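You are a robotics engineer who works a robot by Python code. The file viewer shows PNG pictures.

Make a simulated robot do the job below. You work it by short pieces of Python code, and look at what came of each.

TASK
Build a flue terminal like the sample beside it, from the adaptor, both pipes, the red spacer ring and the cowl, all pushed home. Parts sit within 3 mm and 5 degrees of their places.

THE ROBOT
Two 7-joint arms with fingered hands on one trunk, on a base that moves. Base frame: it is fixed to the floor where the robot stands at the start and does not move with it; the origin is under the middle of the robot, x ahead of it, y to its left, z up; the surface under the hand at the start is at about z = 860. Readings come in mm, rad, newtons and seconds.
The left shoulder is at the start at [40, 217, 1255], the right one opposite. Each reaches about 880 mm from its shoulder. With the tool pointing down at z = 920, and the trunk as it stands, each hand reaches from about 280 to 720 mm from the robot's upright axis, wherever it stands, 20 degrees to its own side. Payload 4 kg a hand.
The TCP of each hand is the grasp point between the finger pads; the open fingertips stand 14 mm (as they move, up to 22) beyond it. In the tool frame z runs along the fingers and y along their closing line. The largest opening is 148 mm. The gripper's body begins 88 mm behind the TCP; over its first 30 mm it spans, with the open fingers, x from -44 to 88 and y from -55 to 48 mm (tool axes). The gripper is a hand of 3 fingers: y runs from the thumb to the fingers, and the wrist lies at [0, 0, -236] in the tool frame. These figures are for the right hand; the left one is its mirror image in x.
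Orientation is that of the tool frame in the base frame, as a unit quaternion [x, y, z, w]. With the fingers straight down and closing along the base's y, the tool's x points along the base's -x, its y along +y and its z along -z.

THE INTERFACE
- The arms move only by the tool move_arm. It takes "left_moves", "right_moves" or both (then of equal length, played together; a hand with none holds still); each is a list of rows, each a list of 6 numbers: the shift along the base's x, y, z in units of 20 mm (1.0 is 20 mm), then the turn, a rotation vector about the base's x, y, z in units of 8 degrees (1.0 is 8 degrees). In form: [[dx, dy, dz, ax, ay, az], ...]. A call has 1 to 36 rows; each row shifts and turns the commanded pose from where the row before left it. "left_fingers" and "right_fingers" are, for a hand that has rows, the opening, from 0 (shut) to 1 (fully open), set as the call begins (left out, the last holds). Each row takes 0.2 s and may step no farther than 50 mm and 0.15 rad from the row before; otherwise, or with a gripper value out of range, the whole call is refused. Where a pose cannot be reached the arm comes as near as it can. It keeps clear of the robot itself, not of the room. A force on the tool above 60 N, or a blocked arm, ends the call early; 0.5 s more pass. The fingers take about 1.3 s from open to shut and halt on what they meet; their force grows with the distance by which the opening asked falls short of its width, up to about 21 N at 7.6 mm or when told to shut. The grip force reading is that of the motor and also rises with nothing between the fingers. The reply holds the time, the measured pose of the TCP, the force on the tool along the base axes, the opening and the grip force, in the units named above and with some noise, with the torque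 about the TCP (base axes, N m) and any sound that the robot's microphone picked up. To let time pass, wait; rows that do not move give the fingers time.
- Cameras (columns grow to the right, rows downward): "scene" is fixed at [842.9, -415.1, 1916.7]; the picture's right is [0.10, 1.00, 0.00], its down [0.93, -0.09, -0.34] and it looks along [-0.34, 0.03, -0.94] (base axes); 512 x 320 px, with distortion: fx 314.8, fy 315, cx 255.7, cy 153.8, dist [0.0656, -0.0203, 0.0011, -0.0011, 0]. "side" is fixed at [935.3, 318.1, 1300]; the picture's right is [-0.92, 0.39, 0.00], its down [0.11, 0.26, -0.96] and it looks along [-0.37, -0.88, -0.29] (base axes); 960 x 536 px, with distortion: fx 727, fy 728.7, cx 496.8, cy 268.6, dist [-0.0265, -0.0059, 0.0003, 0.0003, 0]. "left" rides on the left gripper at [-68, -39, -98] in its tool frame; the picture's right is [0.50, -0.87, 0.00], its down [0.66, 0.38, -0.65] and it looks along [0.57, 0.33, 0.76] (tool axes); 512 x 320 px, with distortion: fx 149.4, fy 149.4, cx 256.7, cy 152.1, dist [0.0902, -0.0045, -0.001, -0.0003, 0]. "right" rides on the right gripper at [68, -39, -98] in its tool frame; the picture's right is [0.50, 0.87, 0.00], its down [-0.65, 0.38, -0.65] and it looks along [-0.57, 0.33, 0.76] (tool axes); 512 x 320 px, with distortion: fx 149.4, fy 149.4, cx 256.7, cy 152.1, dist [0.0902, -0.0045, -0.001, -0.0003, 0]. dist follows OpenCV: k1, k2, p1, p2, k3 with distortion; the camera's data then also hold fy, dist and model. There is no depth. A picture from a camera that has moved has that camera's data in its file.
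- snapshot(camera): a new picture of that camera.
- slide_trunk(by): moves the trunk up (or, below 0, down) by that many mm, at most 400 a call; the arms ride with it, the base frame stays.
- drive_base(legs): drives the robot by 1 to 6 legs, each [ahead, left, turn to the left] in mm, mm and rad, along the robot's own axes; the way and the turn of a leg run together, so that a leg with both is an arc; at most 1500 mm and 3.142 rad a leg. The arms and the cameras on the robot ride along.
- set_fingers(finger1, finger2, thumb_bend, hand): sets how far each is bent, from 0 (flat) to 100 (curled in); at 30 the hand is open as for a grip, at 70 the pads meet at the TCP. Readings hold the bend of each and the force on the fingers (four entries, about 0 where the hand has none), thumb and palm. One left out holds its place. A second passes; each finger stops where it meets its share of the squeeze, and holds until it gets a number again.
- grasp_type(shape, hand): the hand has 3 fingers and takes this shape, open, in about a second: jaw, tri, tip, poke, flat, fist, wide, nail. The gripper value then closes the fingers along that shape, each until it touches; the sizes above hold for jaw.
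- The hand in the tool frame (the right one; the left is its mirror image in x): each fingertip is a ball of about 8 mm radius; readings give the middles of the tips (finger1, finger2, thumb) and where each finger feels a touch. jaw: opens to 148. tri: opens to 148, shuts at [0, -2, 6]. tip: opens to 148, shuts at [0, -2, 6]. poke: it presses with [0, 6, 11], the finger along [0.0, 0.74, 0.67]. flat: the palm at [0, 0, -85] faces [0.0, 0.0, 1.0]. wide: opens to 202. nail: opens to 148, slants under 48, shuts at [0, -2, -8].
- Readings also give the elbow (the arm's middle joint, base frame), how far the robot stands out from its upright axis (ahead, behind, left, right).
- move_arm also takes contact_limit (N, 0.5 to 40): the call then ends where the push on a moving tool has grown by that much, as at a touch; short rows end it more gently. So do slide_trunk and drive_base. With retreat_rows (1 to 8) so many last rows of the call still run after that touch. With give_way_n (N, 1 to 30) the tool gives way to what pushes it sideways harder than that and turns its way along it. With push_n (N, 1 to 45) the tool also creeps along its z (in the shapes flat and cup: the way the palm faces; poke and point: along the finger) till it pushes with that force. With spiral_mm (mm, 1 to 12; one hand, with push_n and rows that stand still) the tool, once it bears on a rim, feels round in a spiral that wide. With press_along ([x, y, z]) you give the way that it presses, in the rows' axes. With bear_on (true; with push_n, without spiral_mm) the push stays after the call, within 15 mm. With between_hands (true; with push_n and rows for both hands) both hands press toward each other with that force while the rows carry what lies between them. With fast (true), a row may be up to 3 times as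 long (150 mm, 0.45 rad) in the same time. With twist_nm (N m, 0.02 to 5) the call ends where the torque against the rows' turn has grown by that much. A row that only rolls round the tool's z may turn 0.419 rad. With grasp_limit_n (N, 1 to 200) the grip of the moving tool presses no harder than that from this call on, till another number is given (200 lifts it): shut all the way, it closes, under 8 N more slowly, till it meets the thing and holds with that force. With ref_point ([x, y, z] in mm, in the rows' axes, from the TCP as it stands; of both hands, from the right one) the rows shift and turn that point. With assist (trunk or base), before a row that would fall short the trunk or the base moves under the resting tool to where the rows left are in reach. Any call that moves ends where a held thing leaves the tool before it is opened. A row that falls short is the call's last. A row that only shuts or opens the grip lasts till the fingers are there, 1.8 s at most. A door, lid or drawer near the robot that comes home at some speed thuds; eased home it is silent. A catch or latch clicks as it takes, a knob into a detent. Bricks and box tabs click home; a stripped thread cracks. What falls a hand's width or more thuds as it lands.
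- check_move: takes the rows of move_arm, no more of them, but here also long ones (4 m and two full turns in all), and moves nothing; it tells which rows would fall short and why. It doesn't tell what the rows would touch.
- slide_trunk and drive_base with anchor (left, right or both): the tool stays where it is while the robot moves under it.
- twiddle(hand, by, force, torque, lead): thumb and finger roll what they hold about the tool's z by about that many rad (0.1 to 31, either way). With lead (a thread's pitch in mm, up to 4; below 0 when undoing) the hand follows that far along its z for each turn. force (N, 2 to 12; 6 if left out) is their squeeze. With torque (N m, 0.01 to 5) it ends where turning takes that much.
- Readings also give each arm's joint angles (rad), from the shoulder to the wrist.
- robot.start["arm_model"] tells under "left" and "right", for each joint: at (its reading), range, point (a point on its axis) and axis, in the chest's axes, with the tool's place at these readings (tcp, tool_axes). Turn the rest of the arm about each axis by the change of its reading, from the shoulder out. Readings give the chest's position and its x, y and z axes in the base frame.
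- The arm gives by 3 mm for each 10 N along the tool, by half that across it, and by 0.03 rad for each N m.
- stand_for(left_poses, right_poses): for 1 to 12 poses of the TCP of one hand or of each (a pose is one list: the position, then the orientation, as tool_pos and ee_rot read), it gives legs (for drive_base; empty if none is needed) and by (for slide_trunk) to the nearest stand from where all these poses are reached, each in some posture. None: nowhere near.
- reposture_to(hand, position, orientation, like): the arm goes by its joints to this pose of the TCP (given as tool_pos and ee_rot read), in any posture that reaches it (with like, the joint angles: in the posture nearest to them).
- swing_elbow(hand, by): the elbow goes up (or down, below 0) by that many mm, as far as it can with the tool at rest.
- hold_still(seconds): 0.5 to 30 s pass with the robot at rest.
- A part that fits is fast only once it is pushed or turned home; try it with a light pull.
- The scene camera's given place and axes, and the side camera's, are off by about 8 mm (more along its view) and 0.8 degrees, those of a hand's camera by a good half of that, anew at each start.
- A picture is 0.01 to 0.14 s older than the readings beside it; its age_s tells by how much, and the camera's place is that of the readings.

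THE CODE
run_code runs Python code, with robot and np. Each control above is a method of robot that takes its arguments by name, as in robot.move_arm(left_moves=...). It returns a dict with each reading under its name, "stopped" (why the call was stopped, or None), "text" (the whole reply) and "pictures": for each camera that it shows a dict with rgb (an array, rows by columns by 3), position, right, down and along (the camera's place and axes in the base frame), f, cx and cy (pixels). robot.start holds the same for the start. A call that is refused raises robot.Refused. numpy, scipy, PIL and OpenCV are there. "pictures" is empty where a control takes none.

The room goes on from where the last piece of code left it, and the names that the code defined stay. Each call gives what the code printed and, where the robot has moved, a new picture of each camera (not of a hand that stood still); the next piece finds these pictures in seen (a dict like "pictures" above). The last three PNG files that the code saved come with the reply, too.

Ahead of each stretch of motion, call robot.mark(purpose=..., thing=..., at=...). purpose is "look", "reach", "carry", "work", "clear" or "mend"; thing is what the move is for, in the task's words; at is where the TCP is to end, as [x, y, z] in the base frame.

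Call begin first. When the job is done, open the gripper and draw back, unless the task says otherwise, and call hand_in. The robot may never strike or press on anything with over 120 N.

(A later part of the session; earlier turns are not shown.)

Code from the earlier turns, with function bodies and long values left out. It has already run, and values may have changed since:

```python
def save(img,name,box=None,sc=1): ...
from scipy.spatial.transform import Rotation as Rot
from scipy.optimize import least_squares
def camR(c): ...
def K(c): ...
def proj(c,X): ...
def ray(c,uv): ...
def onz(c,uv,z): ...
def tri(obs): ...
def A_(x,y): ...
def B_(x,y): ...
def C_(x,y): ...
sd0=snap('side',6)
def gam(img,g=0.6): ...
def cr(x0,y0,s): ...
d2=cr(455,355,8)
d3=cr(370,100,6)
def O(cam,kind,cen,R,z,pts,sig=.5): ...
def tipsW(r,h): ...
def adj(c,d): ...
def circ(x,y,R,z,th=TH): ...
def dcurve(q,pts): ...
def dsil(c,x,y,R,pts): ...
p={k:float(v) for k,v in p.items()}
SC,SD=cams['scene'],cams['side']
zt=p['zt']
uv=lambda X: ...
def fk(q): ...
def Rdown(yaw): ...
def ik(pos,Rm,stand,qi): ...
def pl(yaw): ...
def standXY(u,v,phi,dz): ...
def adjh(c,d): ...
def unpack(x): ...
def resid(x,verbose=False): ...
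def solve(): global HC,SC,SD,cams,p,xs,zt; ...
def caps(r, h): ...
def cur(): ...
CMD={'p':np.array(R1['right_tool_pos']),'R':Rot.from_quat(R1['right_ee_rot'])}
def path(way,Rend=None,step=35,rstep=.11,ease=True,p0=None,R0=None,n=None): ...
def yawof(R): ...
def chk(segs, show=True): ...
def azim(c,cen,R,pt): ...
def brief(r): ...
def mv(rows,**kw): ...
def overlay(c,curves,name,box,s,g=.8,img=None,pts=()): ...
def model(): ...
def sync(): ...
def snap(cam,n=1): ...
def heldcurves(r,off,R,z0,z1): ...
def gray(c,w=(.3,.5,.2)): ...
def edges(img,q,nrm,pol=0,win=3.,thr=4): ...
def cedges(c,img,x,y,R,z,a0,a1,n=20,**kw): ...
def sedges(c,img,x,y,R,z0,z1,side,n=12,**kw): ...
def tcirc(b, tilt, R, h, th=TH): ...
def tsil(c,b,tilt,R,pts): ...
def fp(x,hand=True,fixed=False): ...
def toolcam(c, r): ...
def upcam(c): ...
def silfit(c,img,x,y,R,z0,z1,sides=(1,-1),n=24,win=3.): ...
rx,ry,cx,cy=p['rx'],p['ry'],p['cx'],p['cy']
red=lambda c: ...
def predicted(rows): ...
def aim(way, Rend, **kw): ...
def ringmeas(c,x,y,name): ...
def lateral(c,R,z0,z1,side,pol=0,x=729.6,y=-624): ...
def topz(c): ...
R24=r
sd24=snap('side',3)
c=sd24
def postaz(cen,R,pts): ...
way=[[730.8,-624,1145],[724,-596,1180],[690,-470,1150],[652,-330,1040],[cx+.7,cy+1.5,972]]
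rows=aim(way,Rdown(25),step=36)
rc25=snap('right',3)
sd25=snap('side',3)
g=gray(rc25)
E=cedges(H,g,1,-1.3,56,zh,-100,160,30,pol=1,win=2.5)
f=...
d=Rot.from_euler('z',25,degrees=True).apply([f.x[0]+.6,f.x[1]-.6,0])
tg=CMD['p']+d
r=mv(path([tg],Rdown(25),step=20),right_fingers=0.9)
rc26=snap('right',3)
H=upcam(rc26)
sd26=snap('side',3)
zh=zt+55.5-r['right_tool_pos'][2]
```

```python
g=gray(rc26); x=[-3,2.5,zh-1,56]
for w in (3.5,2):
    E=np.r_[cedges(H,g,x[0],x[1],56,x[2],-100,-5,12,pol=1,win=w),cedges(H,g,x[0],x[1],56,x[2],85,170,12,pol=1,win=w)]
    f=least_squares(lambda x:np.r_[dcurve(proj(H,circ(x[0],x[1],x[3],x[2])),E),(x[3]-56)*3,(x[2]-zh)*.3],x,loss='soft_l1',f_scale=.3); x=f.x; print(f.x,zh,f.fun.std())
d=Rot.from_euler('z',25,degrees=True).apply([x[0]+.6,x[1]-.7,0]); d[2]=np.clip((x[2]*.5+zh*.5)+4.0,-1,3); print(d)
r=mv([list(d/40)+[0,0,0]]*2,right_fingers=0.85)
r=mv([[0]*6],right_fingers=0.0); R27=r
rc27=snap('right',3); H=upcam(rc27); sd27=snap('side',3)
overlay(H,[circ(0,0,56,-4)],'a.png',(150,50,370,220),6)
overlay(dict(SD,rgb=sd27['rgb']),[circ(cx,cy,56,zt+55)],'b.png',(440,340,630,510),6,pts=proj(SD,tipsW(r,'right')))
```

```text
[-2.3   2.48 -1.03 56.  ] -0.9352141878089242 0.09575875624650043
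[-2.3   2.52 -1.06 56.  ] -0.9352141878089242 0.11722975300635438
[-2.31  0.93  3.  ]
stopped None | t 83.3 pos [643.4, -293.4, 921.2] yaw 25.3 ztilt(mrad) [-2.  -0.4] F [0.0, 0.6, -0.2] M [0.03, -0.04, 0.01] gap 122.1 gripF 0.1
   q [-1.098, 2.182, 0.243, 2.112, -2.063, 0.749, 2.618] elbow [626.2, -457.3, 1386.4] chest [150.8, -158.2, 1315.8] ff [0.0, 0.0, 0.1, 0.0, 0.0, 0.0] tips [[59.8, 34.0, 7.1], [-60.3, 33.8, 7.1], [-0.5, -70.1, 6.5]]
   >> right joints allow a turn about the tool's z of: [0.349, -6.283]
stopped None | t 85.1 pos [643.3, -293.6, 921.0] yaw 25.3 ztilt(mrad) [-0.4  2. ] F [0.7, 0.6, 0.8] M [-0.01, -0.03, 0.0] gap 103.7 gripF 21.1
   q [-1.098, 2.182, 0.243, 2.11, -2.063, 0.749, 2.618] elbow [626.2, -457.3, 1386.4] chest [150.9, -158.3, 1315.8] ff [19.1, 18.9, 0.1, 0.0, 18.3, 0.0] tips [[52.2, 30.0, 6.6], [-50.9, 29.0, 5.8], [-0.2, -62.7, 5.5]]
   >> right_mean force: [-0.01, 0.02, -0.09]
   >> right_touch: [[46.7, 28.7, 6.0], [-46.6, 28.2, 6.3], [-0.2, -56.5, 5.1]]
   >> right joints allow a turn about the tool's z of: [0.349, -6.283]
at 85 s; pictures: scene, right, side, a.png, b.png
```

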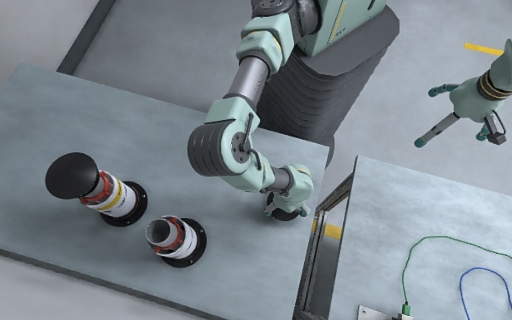

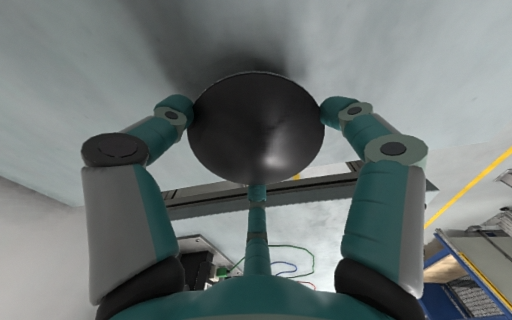

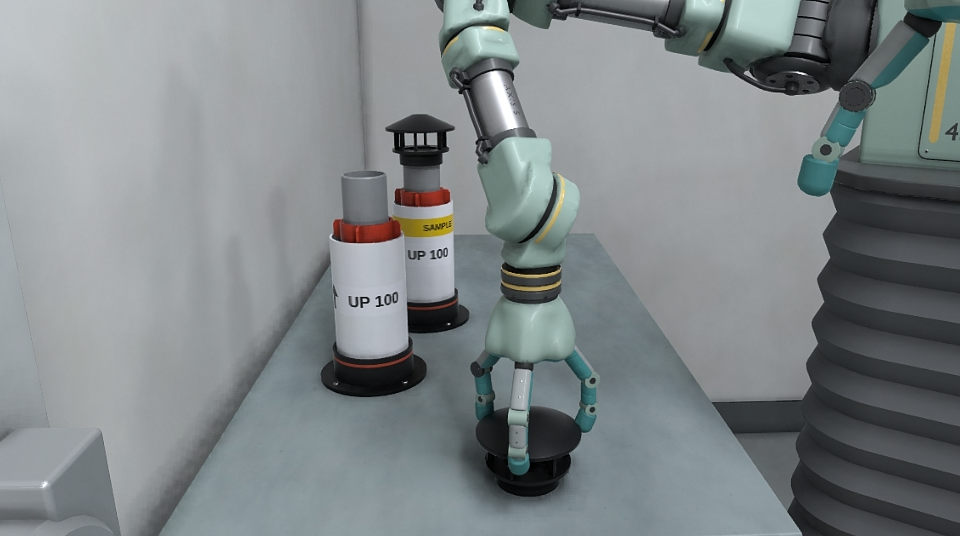

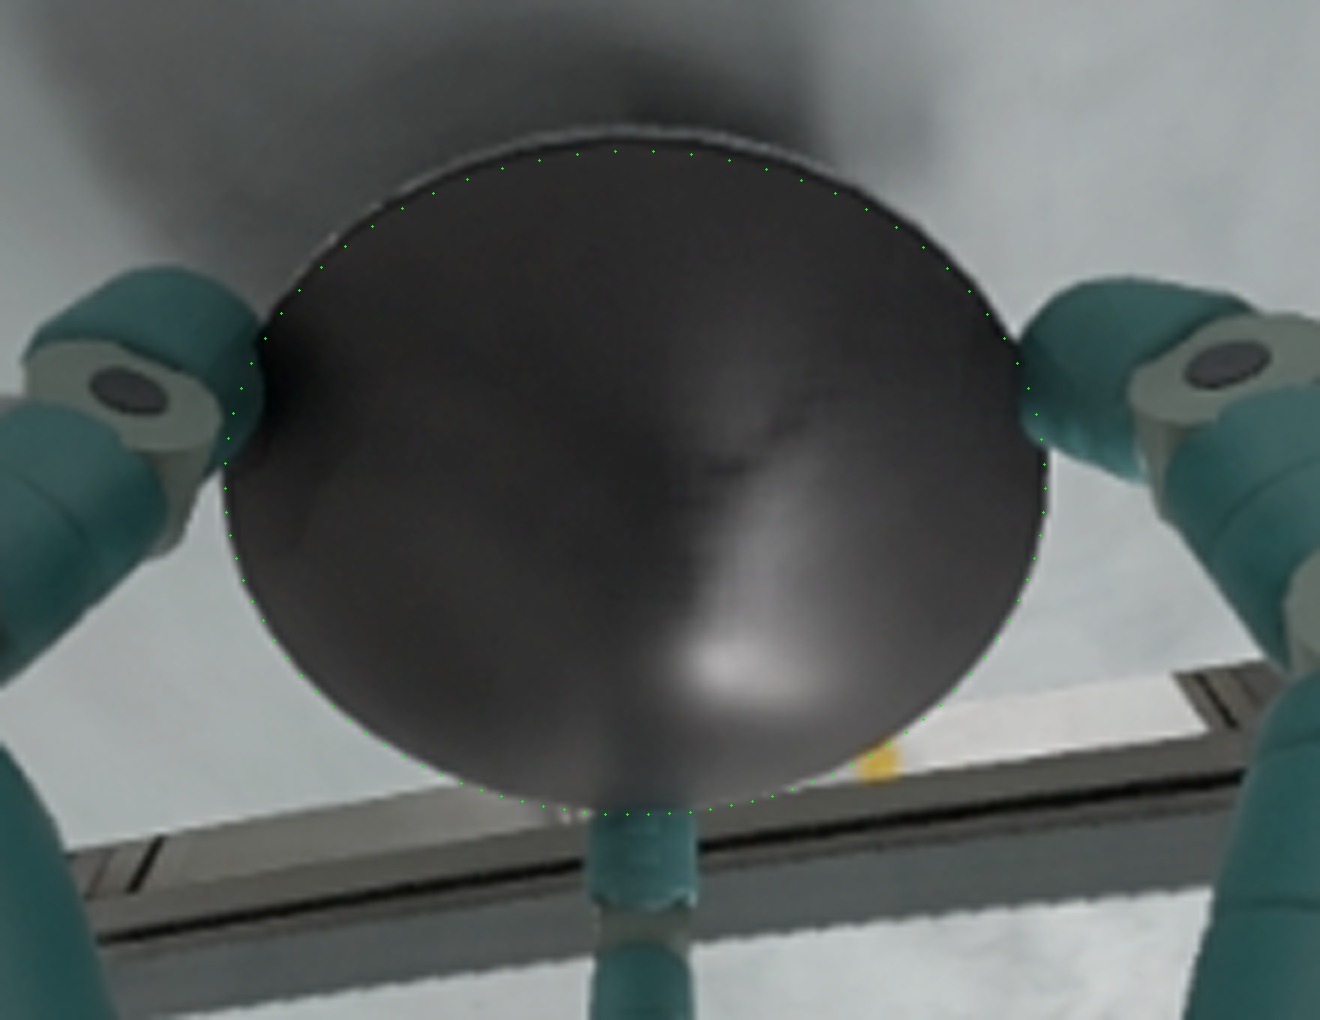

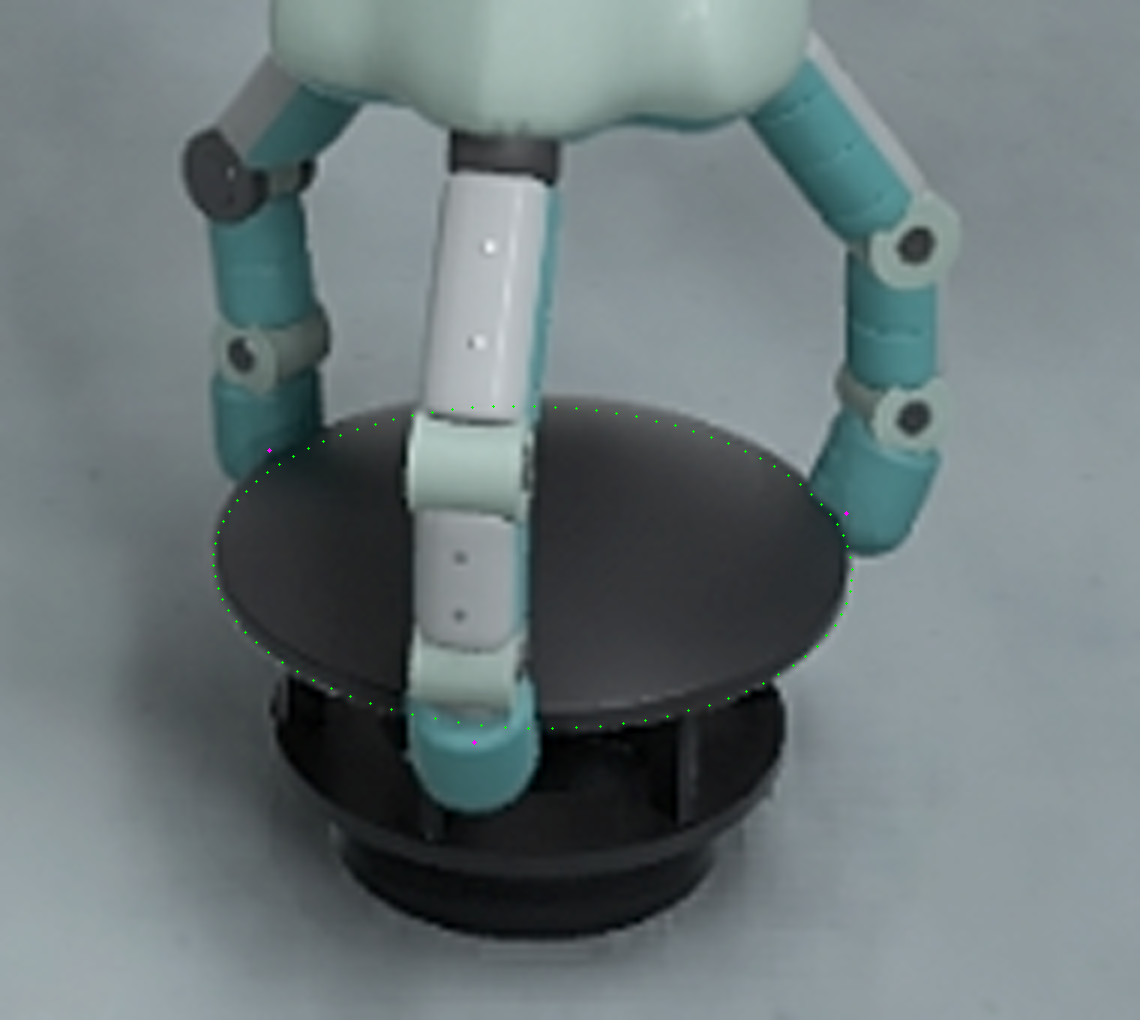

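```python
LC_off=920.8-zt
CMD['p']=np.array([643.3,-293.7,920.9]); CMD['R']=Rdown(25.3)
tgt=np.array([730.5,-623.5,zt+285+10+LC_off])
way=[[645,-298,985],[668,-400,1150],[700,-515,1220],[718,-578,1227],tgt]
rows=aim(way,Rdown(-16.7),step=32)
robot.mark(purpose='carry',thing='cowl',at=[730.5,-623.5,float(zt+265.7+LC_off)])
r=mv(rows); R28=r
rc28=snap('right',4); H=upcam(rc28); sd28=snap('side',4); sc28=snap('scene',4); zT=r['right_tool_pos'][2]
overlay(H,[circ(0,0,56,-4.5),circ(0,0,50,zt+203-zT),circ(0,0,p['Rf'],zt+2-zT)],'a.png',(170,5,350,195),7)
save(gam(sd28['rgb'],.7),'b.png',(300,80,430,250),7)
```

```text
offset [-0.46 -0.76  0.17] every row is in reach
stopped None | t 89.5 pos [729.6, -623.0, 1219.0] yaw -16.8 ztilt(mrad) [-4.5 -3.4] F [0.8, 0.0, -1.3] M [0.02, 0.0, 0.01] gap 103.6 gripF 21.1
   q [0.183, 2.178, -0.717, 1.344, -1.316, 1.56, 1.368] elbow [453.2, -589.7, 1509.1] chest [151.3, -159.6, 1315.0] ff [19.8, 19.7, 0.1, 0.1, 16.1, 0.1] tips [[52.2, 30.0, 6.6], [-51.5, 29.2, 6.6], [-0.6, -60.7, 5.6]]
   >> right_touch: [[47.2, 27.6, 6.4], [-46.9, 27.7, 5.7], [0.5, -56.4, 4.9]]
   >> right joints allow a turn about the tool's z of: [2.443, -4.363]
at 90 s; pictures: scene, right, side, a.png, b.png
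```

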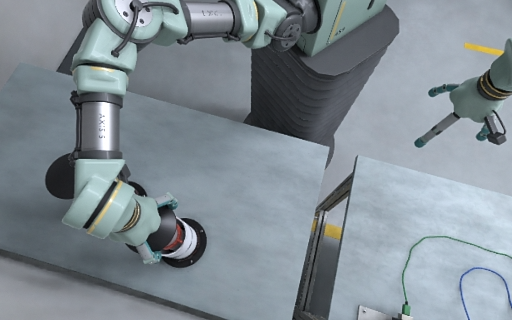

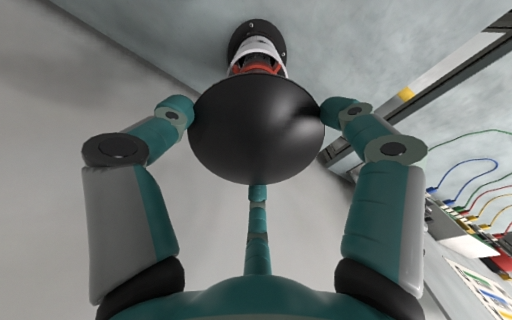

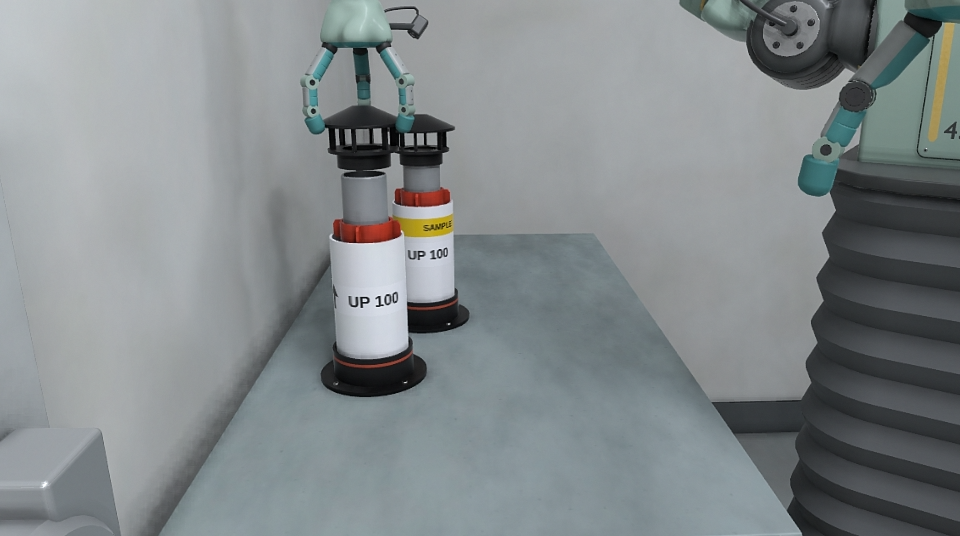

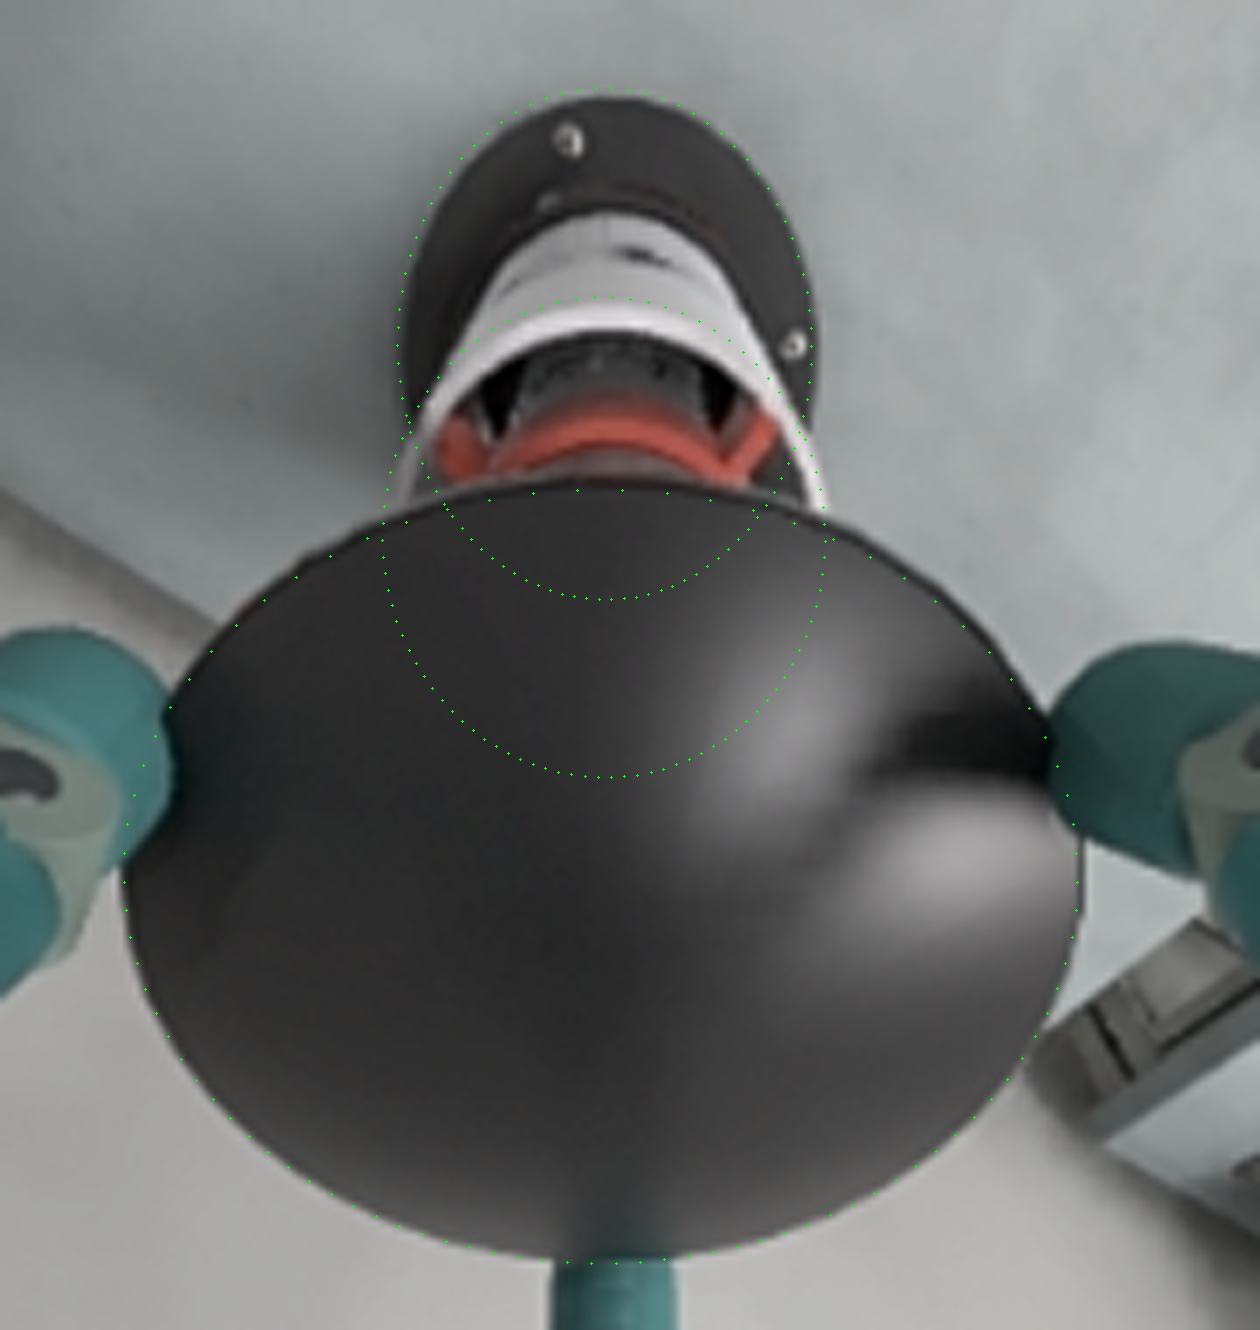

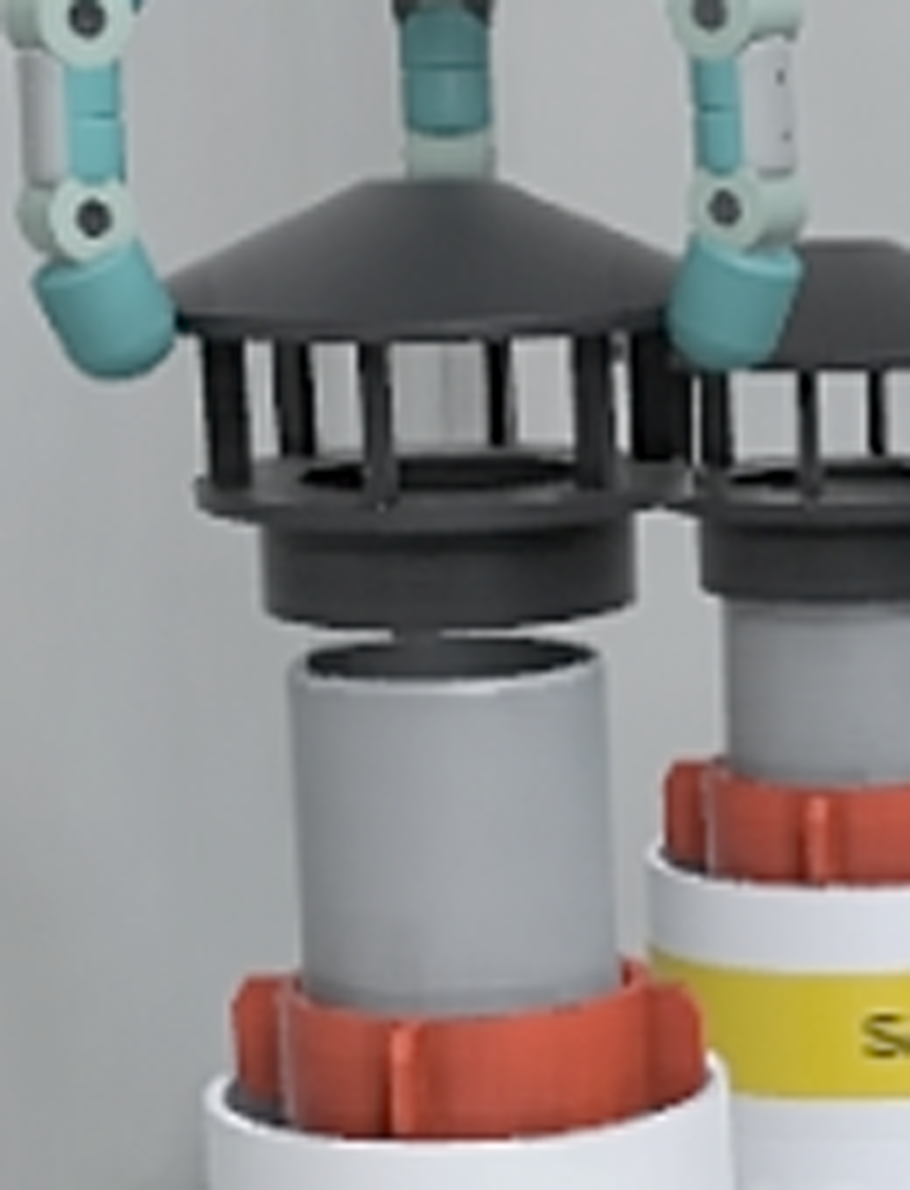

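```python
def centre_side(c,R,z0,z1):
    a=lateral(c,R,z0,z1,1); b=lateral(c,R,z0,z1,-1); return (a+b)/2,(a-b)/2
zc=1218.5-LC_off
print('pipe (right+)',centre_side(sd28,30,zt+255,zt+280),'collar',centre_side(sd28,34.8,zc+3,zc+14))
g=gray(rc28); zT=1218.5; x=[0,0,-4.5,56]
E=np.r_[cedges(H,g,0,0,56,-4.5,-75,5,14,pol=1,win=2),cedges(H,g,0,0,56,-4.5,55,135,14,pol=1,win=2)]
f=least_squares(lambda x:np.r_[dcurve(proj(H,circ(x[0],x[1],x[3],x[2])),E),(x[3]-56)*3,(x[2]+4.5)*.3],x,loss='soft_l1',f_scale=.3); print('hat',f.x,f.fun.std()); hat=f.x
E1=cedges(H,g,1,1,50,zt+203-zT,210+25,210+70,10,pol=-1,win=2.5); E1b=cedges(H,g,1,1,46.8,zt+203-zT,210-50,210+65,24,pol=1,win=2)
f=least_squares(lambda x:np.r_[dcurve(proj(H,circ(x[0],x[1],46.4,zt+203-zT)),E1b)],[0,0],loss='soft_l1',f_scale=.3); print('outer rim',f.x,f.fun.std()); rim=f.x
E2=cedges(H,g,1,1,p['Rf'],zt+2-zT,210-95,210+95,30,pol=1,win=2.5)
f=least_squares(lambda x:dcurve(proj(H,circ(x[0],x[1],p['Rf'],zt+2-zT)),E2),[0,0],loss='soft_l1',f_scale=.3); print('flange',f.x)
lat=np.array([-.5,.866]); print('lateral hat %.2f rim %.2f flange %.2f'%(hat[:2]@lat,rim@lat,f.x@lat))
overlay(H,[],'a.png',(170,5,350,195),7,pts=np.r_[E,E1b,E2])
```

```text
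pipe (right+) (np.float64(0.2551374572436066), np.float64(-0.3858313992561925)) collar (np.float64(1.8975924252274363), np.float64(-0.13946086812591252))
hat [-0.95 -0.46 -3.89 56.01] 0.21879123317365
outer rim [0.44 1.46] 0.1362694945645752
flange [0.42 2.32]
lateral hat 0.08 rim 1.04 flange 1.79
at 90 s; pictures: a.png
```

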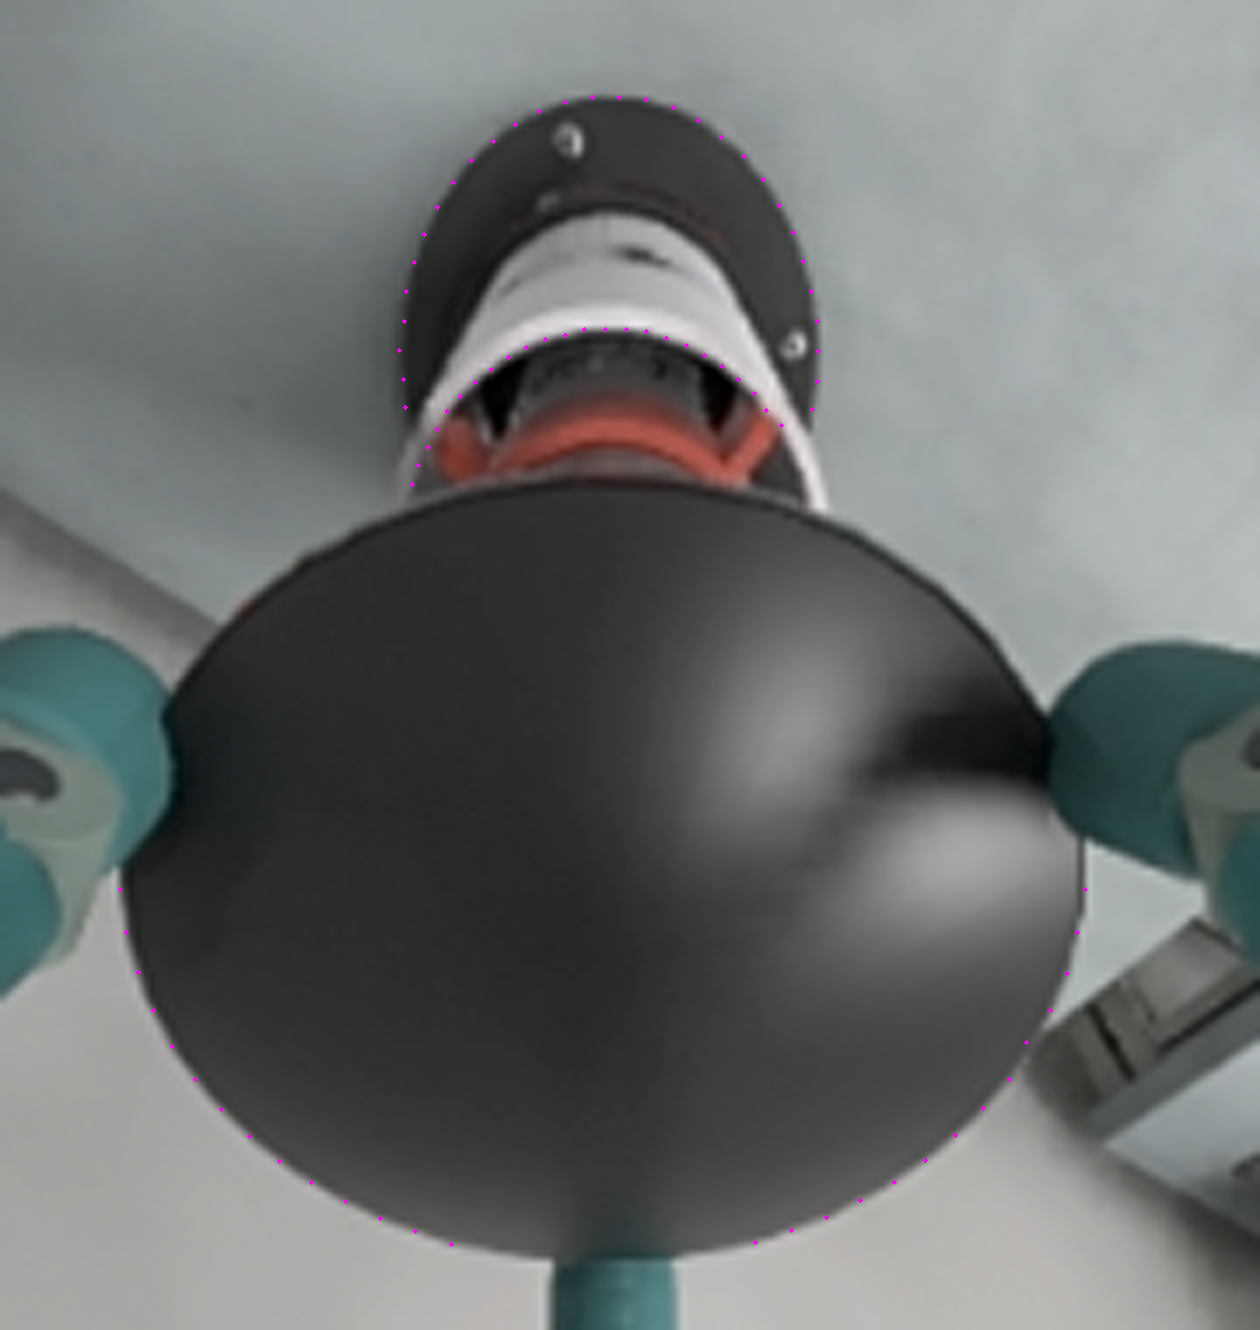

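```python
robot.mark(purpose='work',thing='cowl',at=[731.,-622.5,float(zt+265.7+LC_off)])
r=mv([[.8/20,.4/20,-4/20,0,0,0]]*2); R29=r
rc29=snap('right',4); H=upcam(rc29); sd29=snap('side',4); g=gray(rc29); zT=1210.5; zc=zT-LC_off
print('pipe (right+)',centre_side(sd29,30,zt+255,zt+280),'collar',centre_side(sd29,34.8,zc+3,zc+14))
def handlat(H,g,zT):
    E=np.r_[cedges(H,g,0,0,56,-4.5,-75,5,14,pol=1,win=2),cedges(H,g,0,0,56,-4.5,55,135,14,pol=1,win=2)]
    hat=least_squares(lambda x:np.r_[dcurve(proj(H,circ(x[0],x[1],x[3],x[2])),E),(x[3]-56)*3,(x[2]+4.5)*.3],[0,0,-4.5,56],loss='soft_l1',f_scale=.3).x
    E1b=cedges(H,g,0,0,46.8,zt+203-zT,210-50,210+60,24,pol=1,win=2)
    rim=least_squares(lambda x:np.r_[dcurve(proj(H,circ(x[0],x[1],46.4,zt+203-zT)),E1b)],[0,0],loss='soft_l1',f_scale=.3).x
    E2=cedges(H,g,0,0,p['Rf'],zt+2-zT,210-95,210+95,30,pol=1,win=2.5)
    fl=least_squares(lambda x:dcurve(proj(H,circ(x[0],x[1],p['Rf'],zt+2-zT)),E2),[0,0],loss='soft_l1',f_scale=.3).x
    print('hat',hat,'rim',rim,'flange',fl,'lateral %.2f %.2f %.2f'%(hat[:2]@lat,rim@lat,fl@lat))
handlat(H,g,zT)
save(gam(sd29['rgb'],.7),'b.png',(300,80,430,250),7)
```

```text
stopped None | t 90.4 pos [732.6, -622.8, 1211.3] yaw -16.8 ztilt(mrad) [-4.8 -5.4] F [0.0, 0.2, -0.9] M [0.02, 0.0, -0.01] gap 103.7 gripF 21.1
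   q [0.178, 2.166, -0.717, 1.344, -1.319, 1.545, 1.379] elbow [456.2, -591.2, 1504.4] chest [151.4, -159.7, 1315.0] ff [20.3, 20.8, 0.1, 0.0, 15.9, 0.0] tips [[51.3, 30.4, 5.7], [-51.5, 29.2, 6.6], [-0.6, -60.7, 5.6]]
   >> right_touch: [[46.9, 28.0, 5.9], [-47.2, 28.0, 6.2], [0.3, -57.2, 4.9]]
   >> right joints allow a turn about the tool's z of: [2.443, -4.363]
pipe (right+) (np.float64(0.25498124980363535), np.float64(-0.38569429290009327)) collar (np.float64(-0.680640700158931), np.float64(-0.36202559115314425))
hat [-0.89 -0.26 -3.89 56.01] rim [-2.06  0.75] flange [-2.38  2.15] lateral 0.21 1.68 3.05
at 90 s; pictures: scene, right, side, b.png
```

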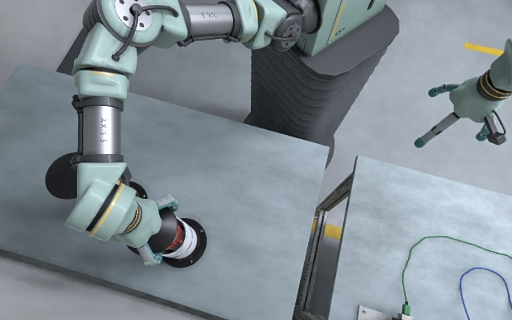

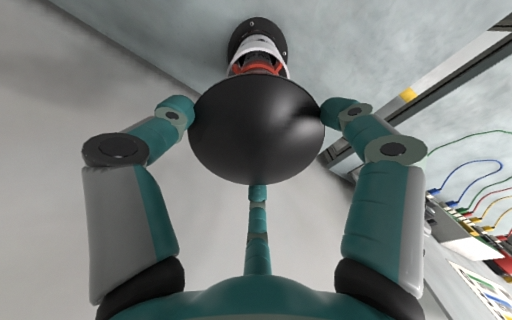

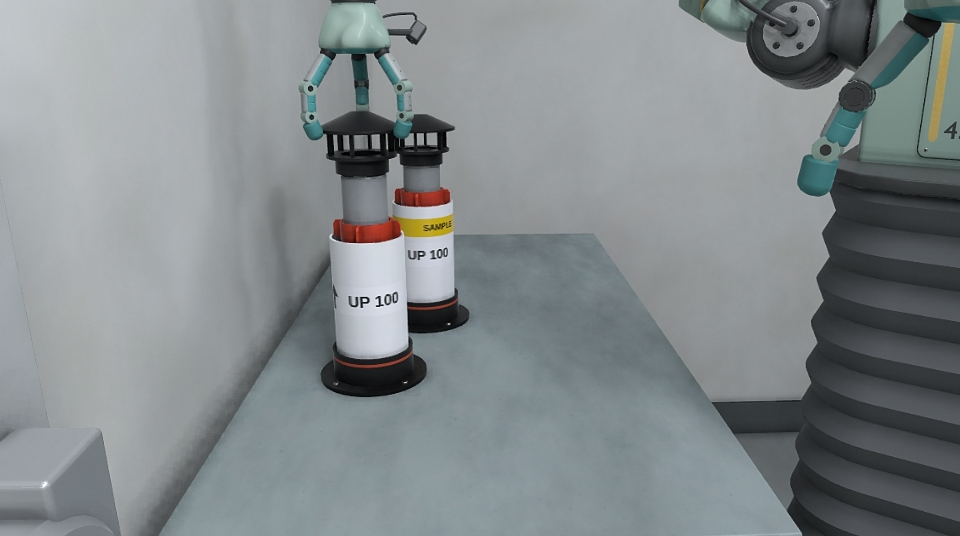

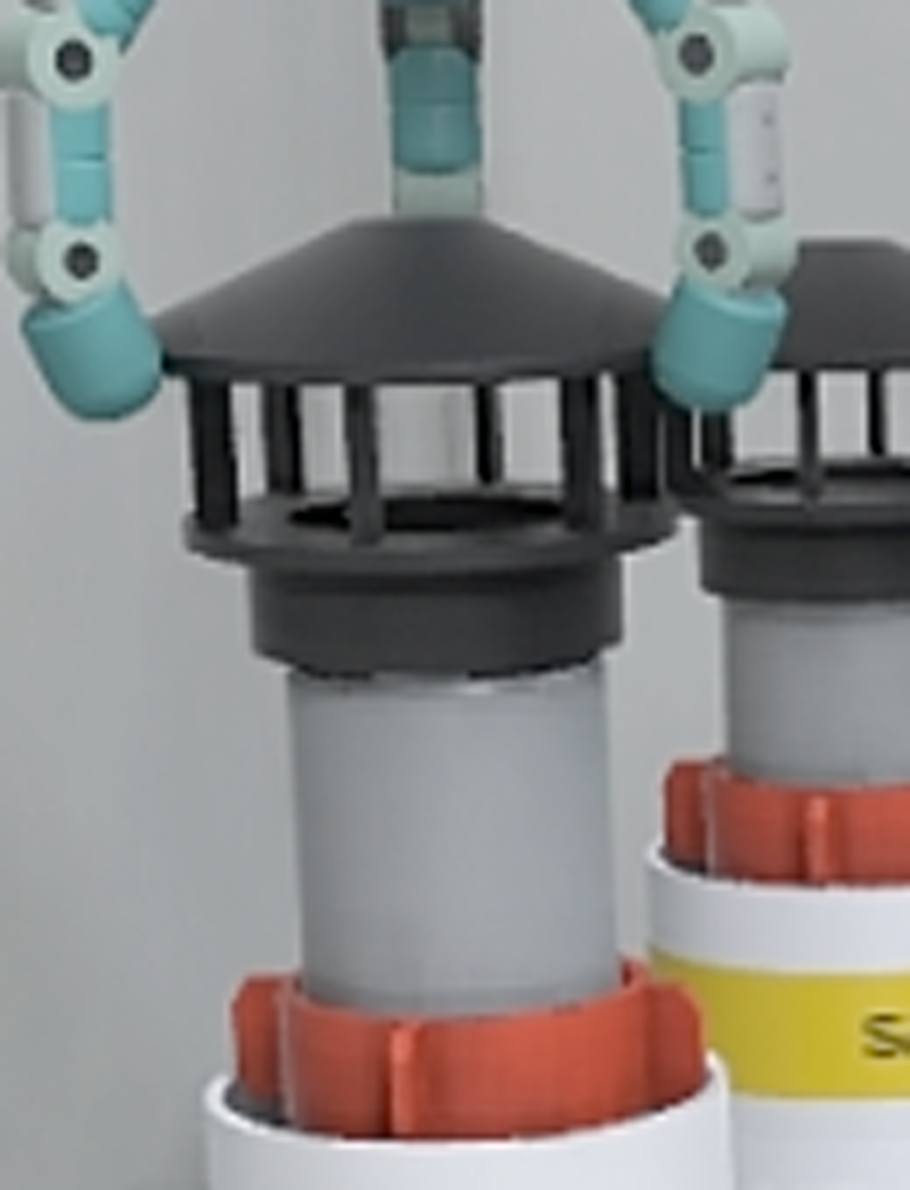

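```python
u8=np.radians(8)
rows=[[-.9/20,.35/20,-2/20,.004/u8,-.002/u8,0]]+[[0,0,-3.6/20,0,0,0]]*6+[[0,0,-2.2/20,0,0,0]]*4+[[0]*6]*3
r=mv(rows,contact_limit=20); R30=r
print('collar foot above table',r['right_tool_pos'][2]-LC_off-zt,'sample',p['s_c'])
sd30=snap('side',4); rc30=snap('right',3)
def cowlz(c,x,y):
    w=SD['position'][:2]-[x,y]; a=np.degrees(np.arctan2(w[1],w[0])); th=np.radians(np.linspace(a-40,a+40,24)); z=zt+266
    q=proj(SD,circ(x,y,34.8,z,th)); E=edges(gray(c),q,np.tile([0,1.],(len(q),1)),pol=1,win=5)
    return least_squares(lambda v:dcurve(proj(SD,circ(x,y,34.8,v[0],np.radians(np.linspace(a-80,a+80,80)))),E),[z],loss='soft_l1',f_scale=.3).x[0]-zt
print('collar z mine %.2f sample %.2f'%(cowlz(sd30,729.6,-624),cowlz(sd0,p['sx'],p['sy'])))
print('pipe',centre_side(sd30,30,zt+235,zt+255),centre_side(sd28,30,zt+235,zt+255),'collar',centre_side(sd30,34.8,zt+269,zt+280))
save(gam(sd30['rgb'],.7),'b.png',(300,80,470,250),7)
```

```text
stopped None | t 93.4 pos [732.5, -622.7, 1186.2] yaw -16.9 ztilt(mrad) [4.8 5.3] F [0.7, -2.3, 19.4] M [0.04, 0.09, 0.04] gap 103.1 gripF 20.8
   q [0.197, 2.126, -0.749, 1.367, -1.323, 1.482, 1.421] elbow [456.5, -596.2, 1490.8] chest [147.7, -158.4, 1315.5] ff [19.7, 19.9, 0.0, 0.0, 18.0, 0.1] tips [[51.3, 30.4, 5.7], [-51.5, 29.2, 6.6], [-0.6, -60.7, 5.6]]
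   >> right_mean force: [0.12, -1.38, 17.21]
   >> right_touch: [[47.1, 27.9, 5.8], [-46.0, 28.6, 5.8], [-0.2, -56.1, 5.1]]
   >> right joints allow a turn about the tool's z of: [1.571, -4.363]
   >> heard: snap, pop
collar foot above table 265.4000000000001 sample 265.7197317633865
collar z mine 264.91 sample 264.89
pipe (np.float64(0.4830000095637668), np.float64(-0.35199238832347785)) (np.float64(0.19163896895909405), np.float64(-0.32270065810555537)) collar (np.float64(0.643691650722999), np.float64(-0.2513159537540333))
at 93 s; pictures: scene, right, side, b.png
```

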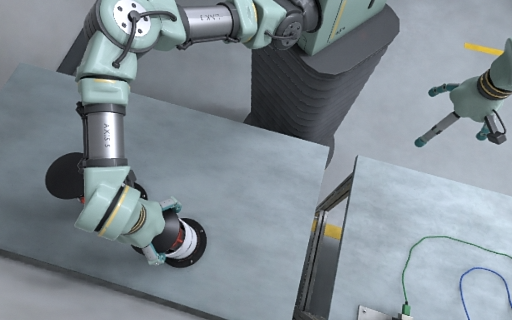

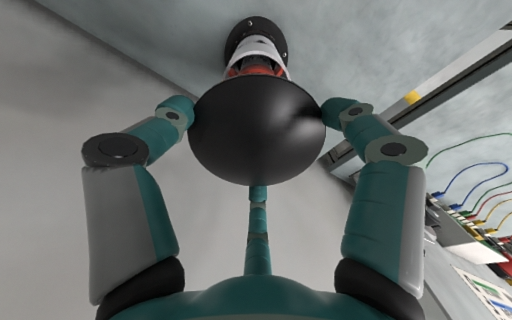

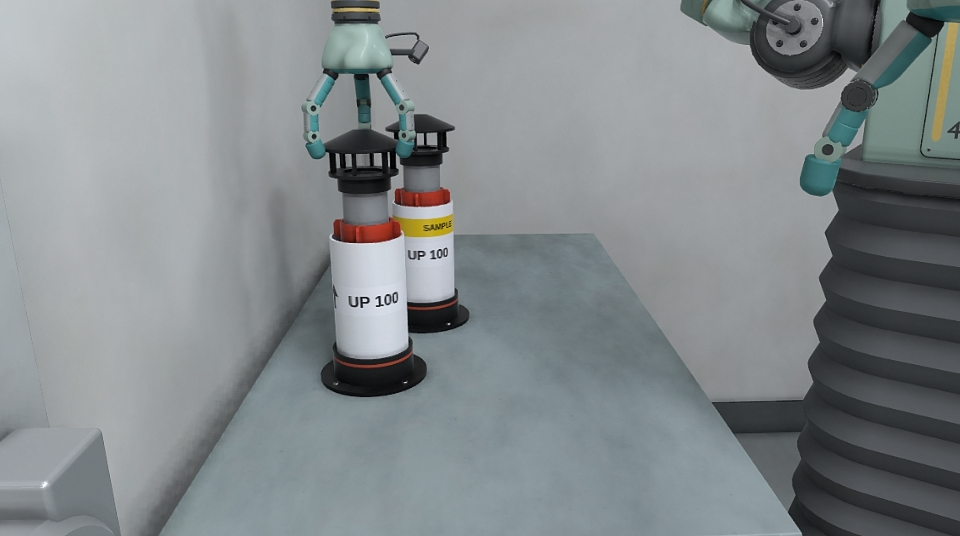

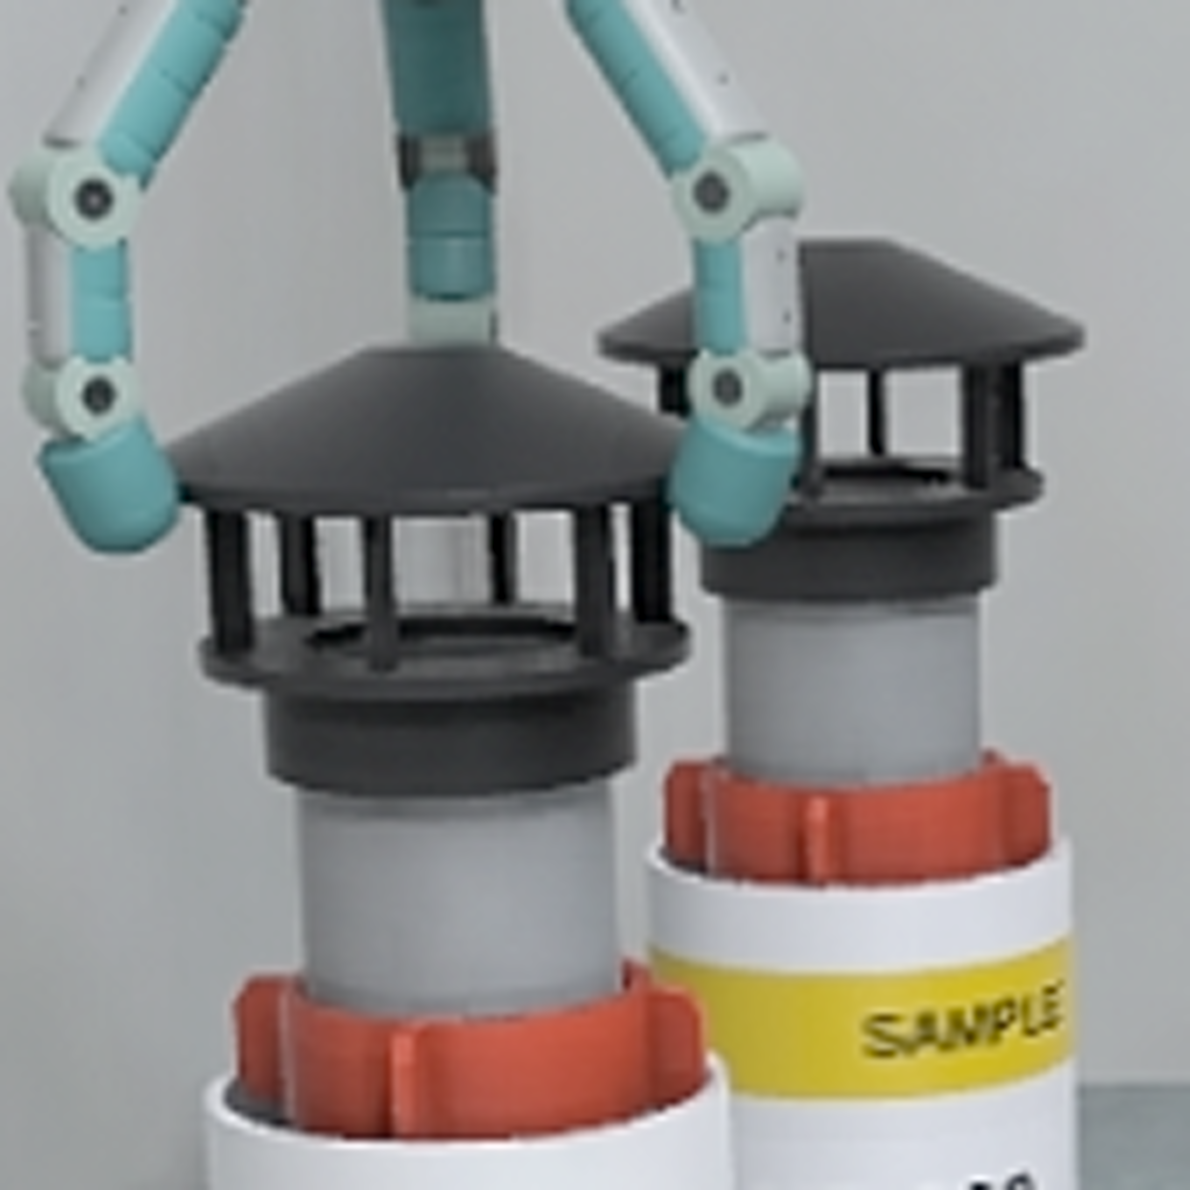

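```python
robot.mark(purpose='mend',thing='cowl and grey inner pipe',at=[732.,-624.,1186.])
r=mv([[.05/20,-.7/20,0,0,0,0]]*2+[[0]*6]*5); R31=r
sd31=snap('side',4); rc31=snap('right',3)
print('pipe',centre_side(sd31,30,zt+235,zt+255),'collar',centre_side(sd31,34.8,zt+269,zt+280))
```

```text
stopped None | t 94.9 pos [732.7, -622.4, 1186.0] yaw -16.8 ztilt(mrad) [4.8 5.4] F [0.2, 0.7, 17.5] M [0.01, 0.06, 0.06] gap 102.7 gripF 20.8
   q [0.195, 2.124, -0.749, 1.363, -1.323, 1.484, 1.415] elbow [456.5, -596.2, 1490.8] chest [147.7, -156.1, 1314.4] ff [19.9, 19.3, 0.0, 0.1, 18.1, 0.0] tips [[51.3, 30.4, 5.7], [-51.8, 28.9, 5.5], [-0.3, -62.5, 5.5]]
   >> right_mean force: [0.18, 0.77, 18.06]
   >> right_touch: [[47.3, 27.6, 6.2], [-46.8, 27.7, 6.7], [0.0, -57.3, 4.2]]
   >> right joints allow a turn about the tool's z of: [1.571, -4.363]
pipe (np.float64(0.25567664914396504), np.float64(-0.38665883156550795)) collar (np.float64(0.38650594127128796), np.float64(-0.12489207063339419))
at 95 s; pictures: scene, side
```

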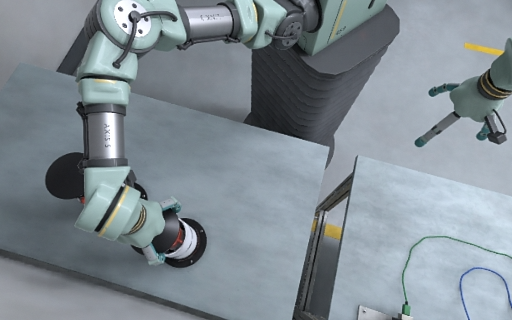

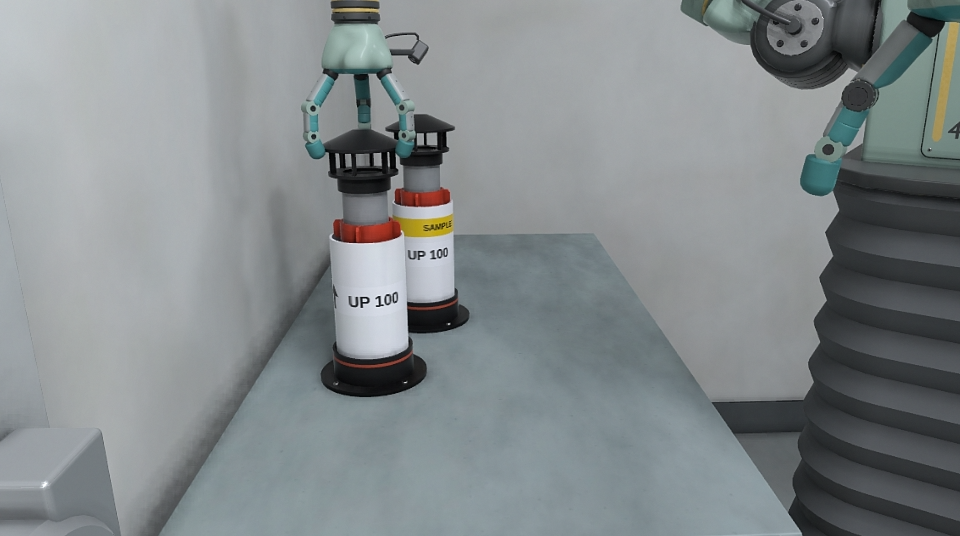

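```python
robot.mark(purpose='work',thing='cowl',at=[732.,-623.,1189.])
r=mv([[0,.1/20,2.5/20,0,0,0]]*4+[[0,0,1.4/20,0,0,0]]*3+[[0]*6]*4); R32=r
sd32=snap('side',4); rc32=snap('right',3)
print('pipe',centre_side(sd32,30,zt+235,zt+255),'collar',centre_side(sd32,34.8,zt+272,zt+282),'collar z %.2f'%cowlz(sd32,729.6,-624)); ringmeas(sd32,729.6,-624,'ring')
print('outer',centre_side(sd32,50,zt+160,zt+195),centre_side(sd28,50,zt+160,zt+195))
save(gam(sd32['rgb'],.7),'b.png',(300,80,470,250),7)
```

```text
stopped None | t 97.2 pos [730.6, -622.8, 1189.8] yaw -16.9 ztilt(mrad) [0.6 4. ] F [0.6, 1.0, -3.1] M [0.19, -0.08, 0.0] gap 102.6 gripF 21.0
   q [0.201, 2.138, -0.75, 1.375, -1.319, 1.489, 1.417] elbow [454.5, -594.8, 1495.9] chest [151.2, -159.8, 1316.0] ff [19.2, 19.4, 0.1, 0.0, 18.2, 0.0] tips [[51.5, 28.8, 6.1], [-51.8, 28.9, 5.5], [-0.3, -62.5, 5.5]]
   >> right_mean force: [0.07, 0.58, -2.79]
   >> right_touch: [[47.0, 27.9, 6.3], [-46.6, 27.2, 6.2], [-0.7, -57.2, 5.7]]
   >> right joints allow a turn about the tool's z of: [2.618, -4.363]
pipe (np.float64(0.25592379258103337), np.float64(-0.3869000798068267)) collar (np.float64(0.38634389849203765), np.float64(-0.1248970161987705)) collar z 267.31
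ring ring top 224.69 rim 203.01 diff 21.68
outer (np.float64(-0.0020985446672832364), np.float64(-0.1300524159136147)) (np.float64(0.03093606265710895), np.float64(-0.09702673070880817))
at 97 s; pictures: scene, side, b.png
```

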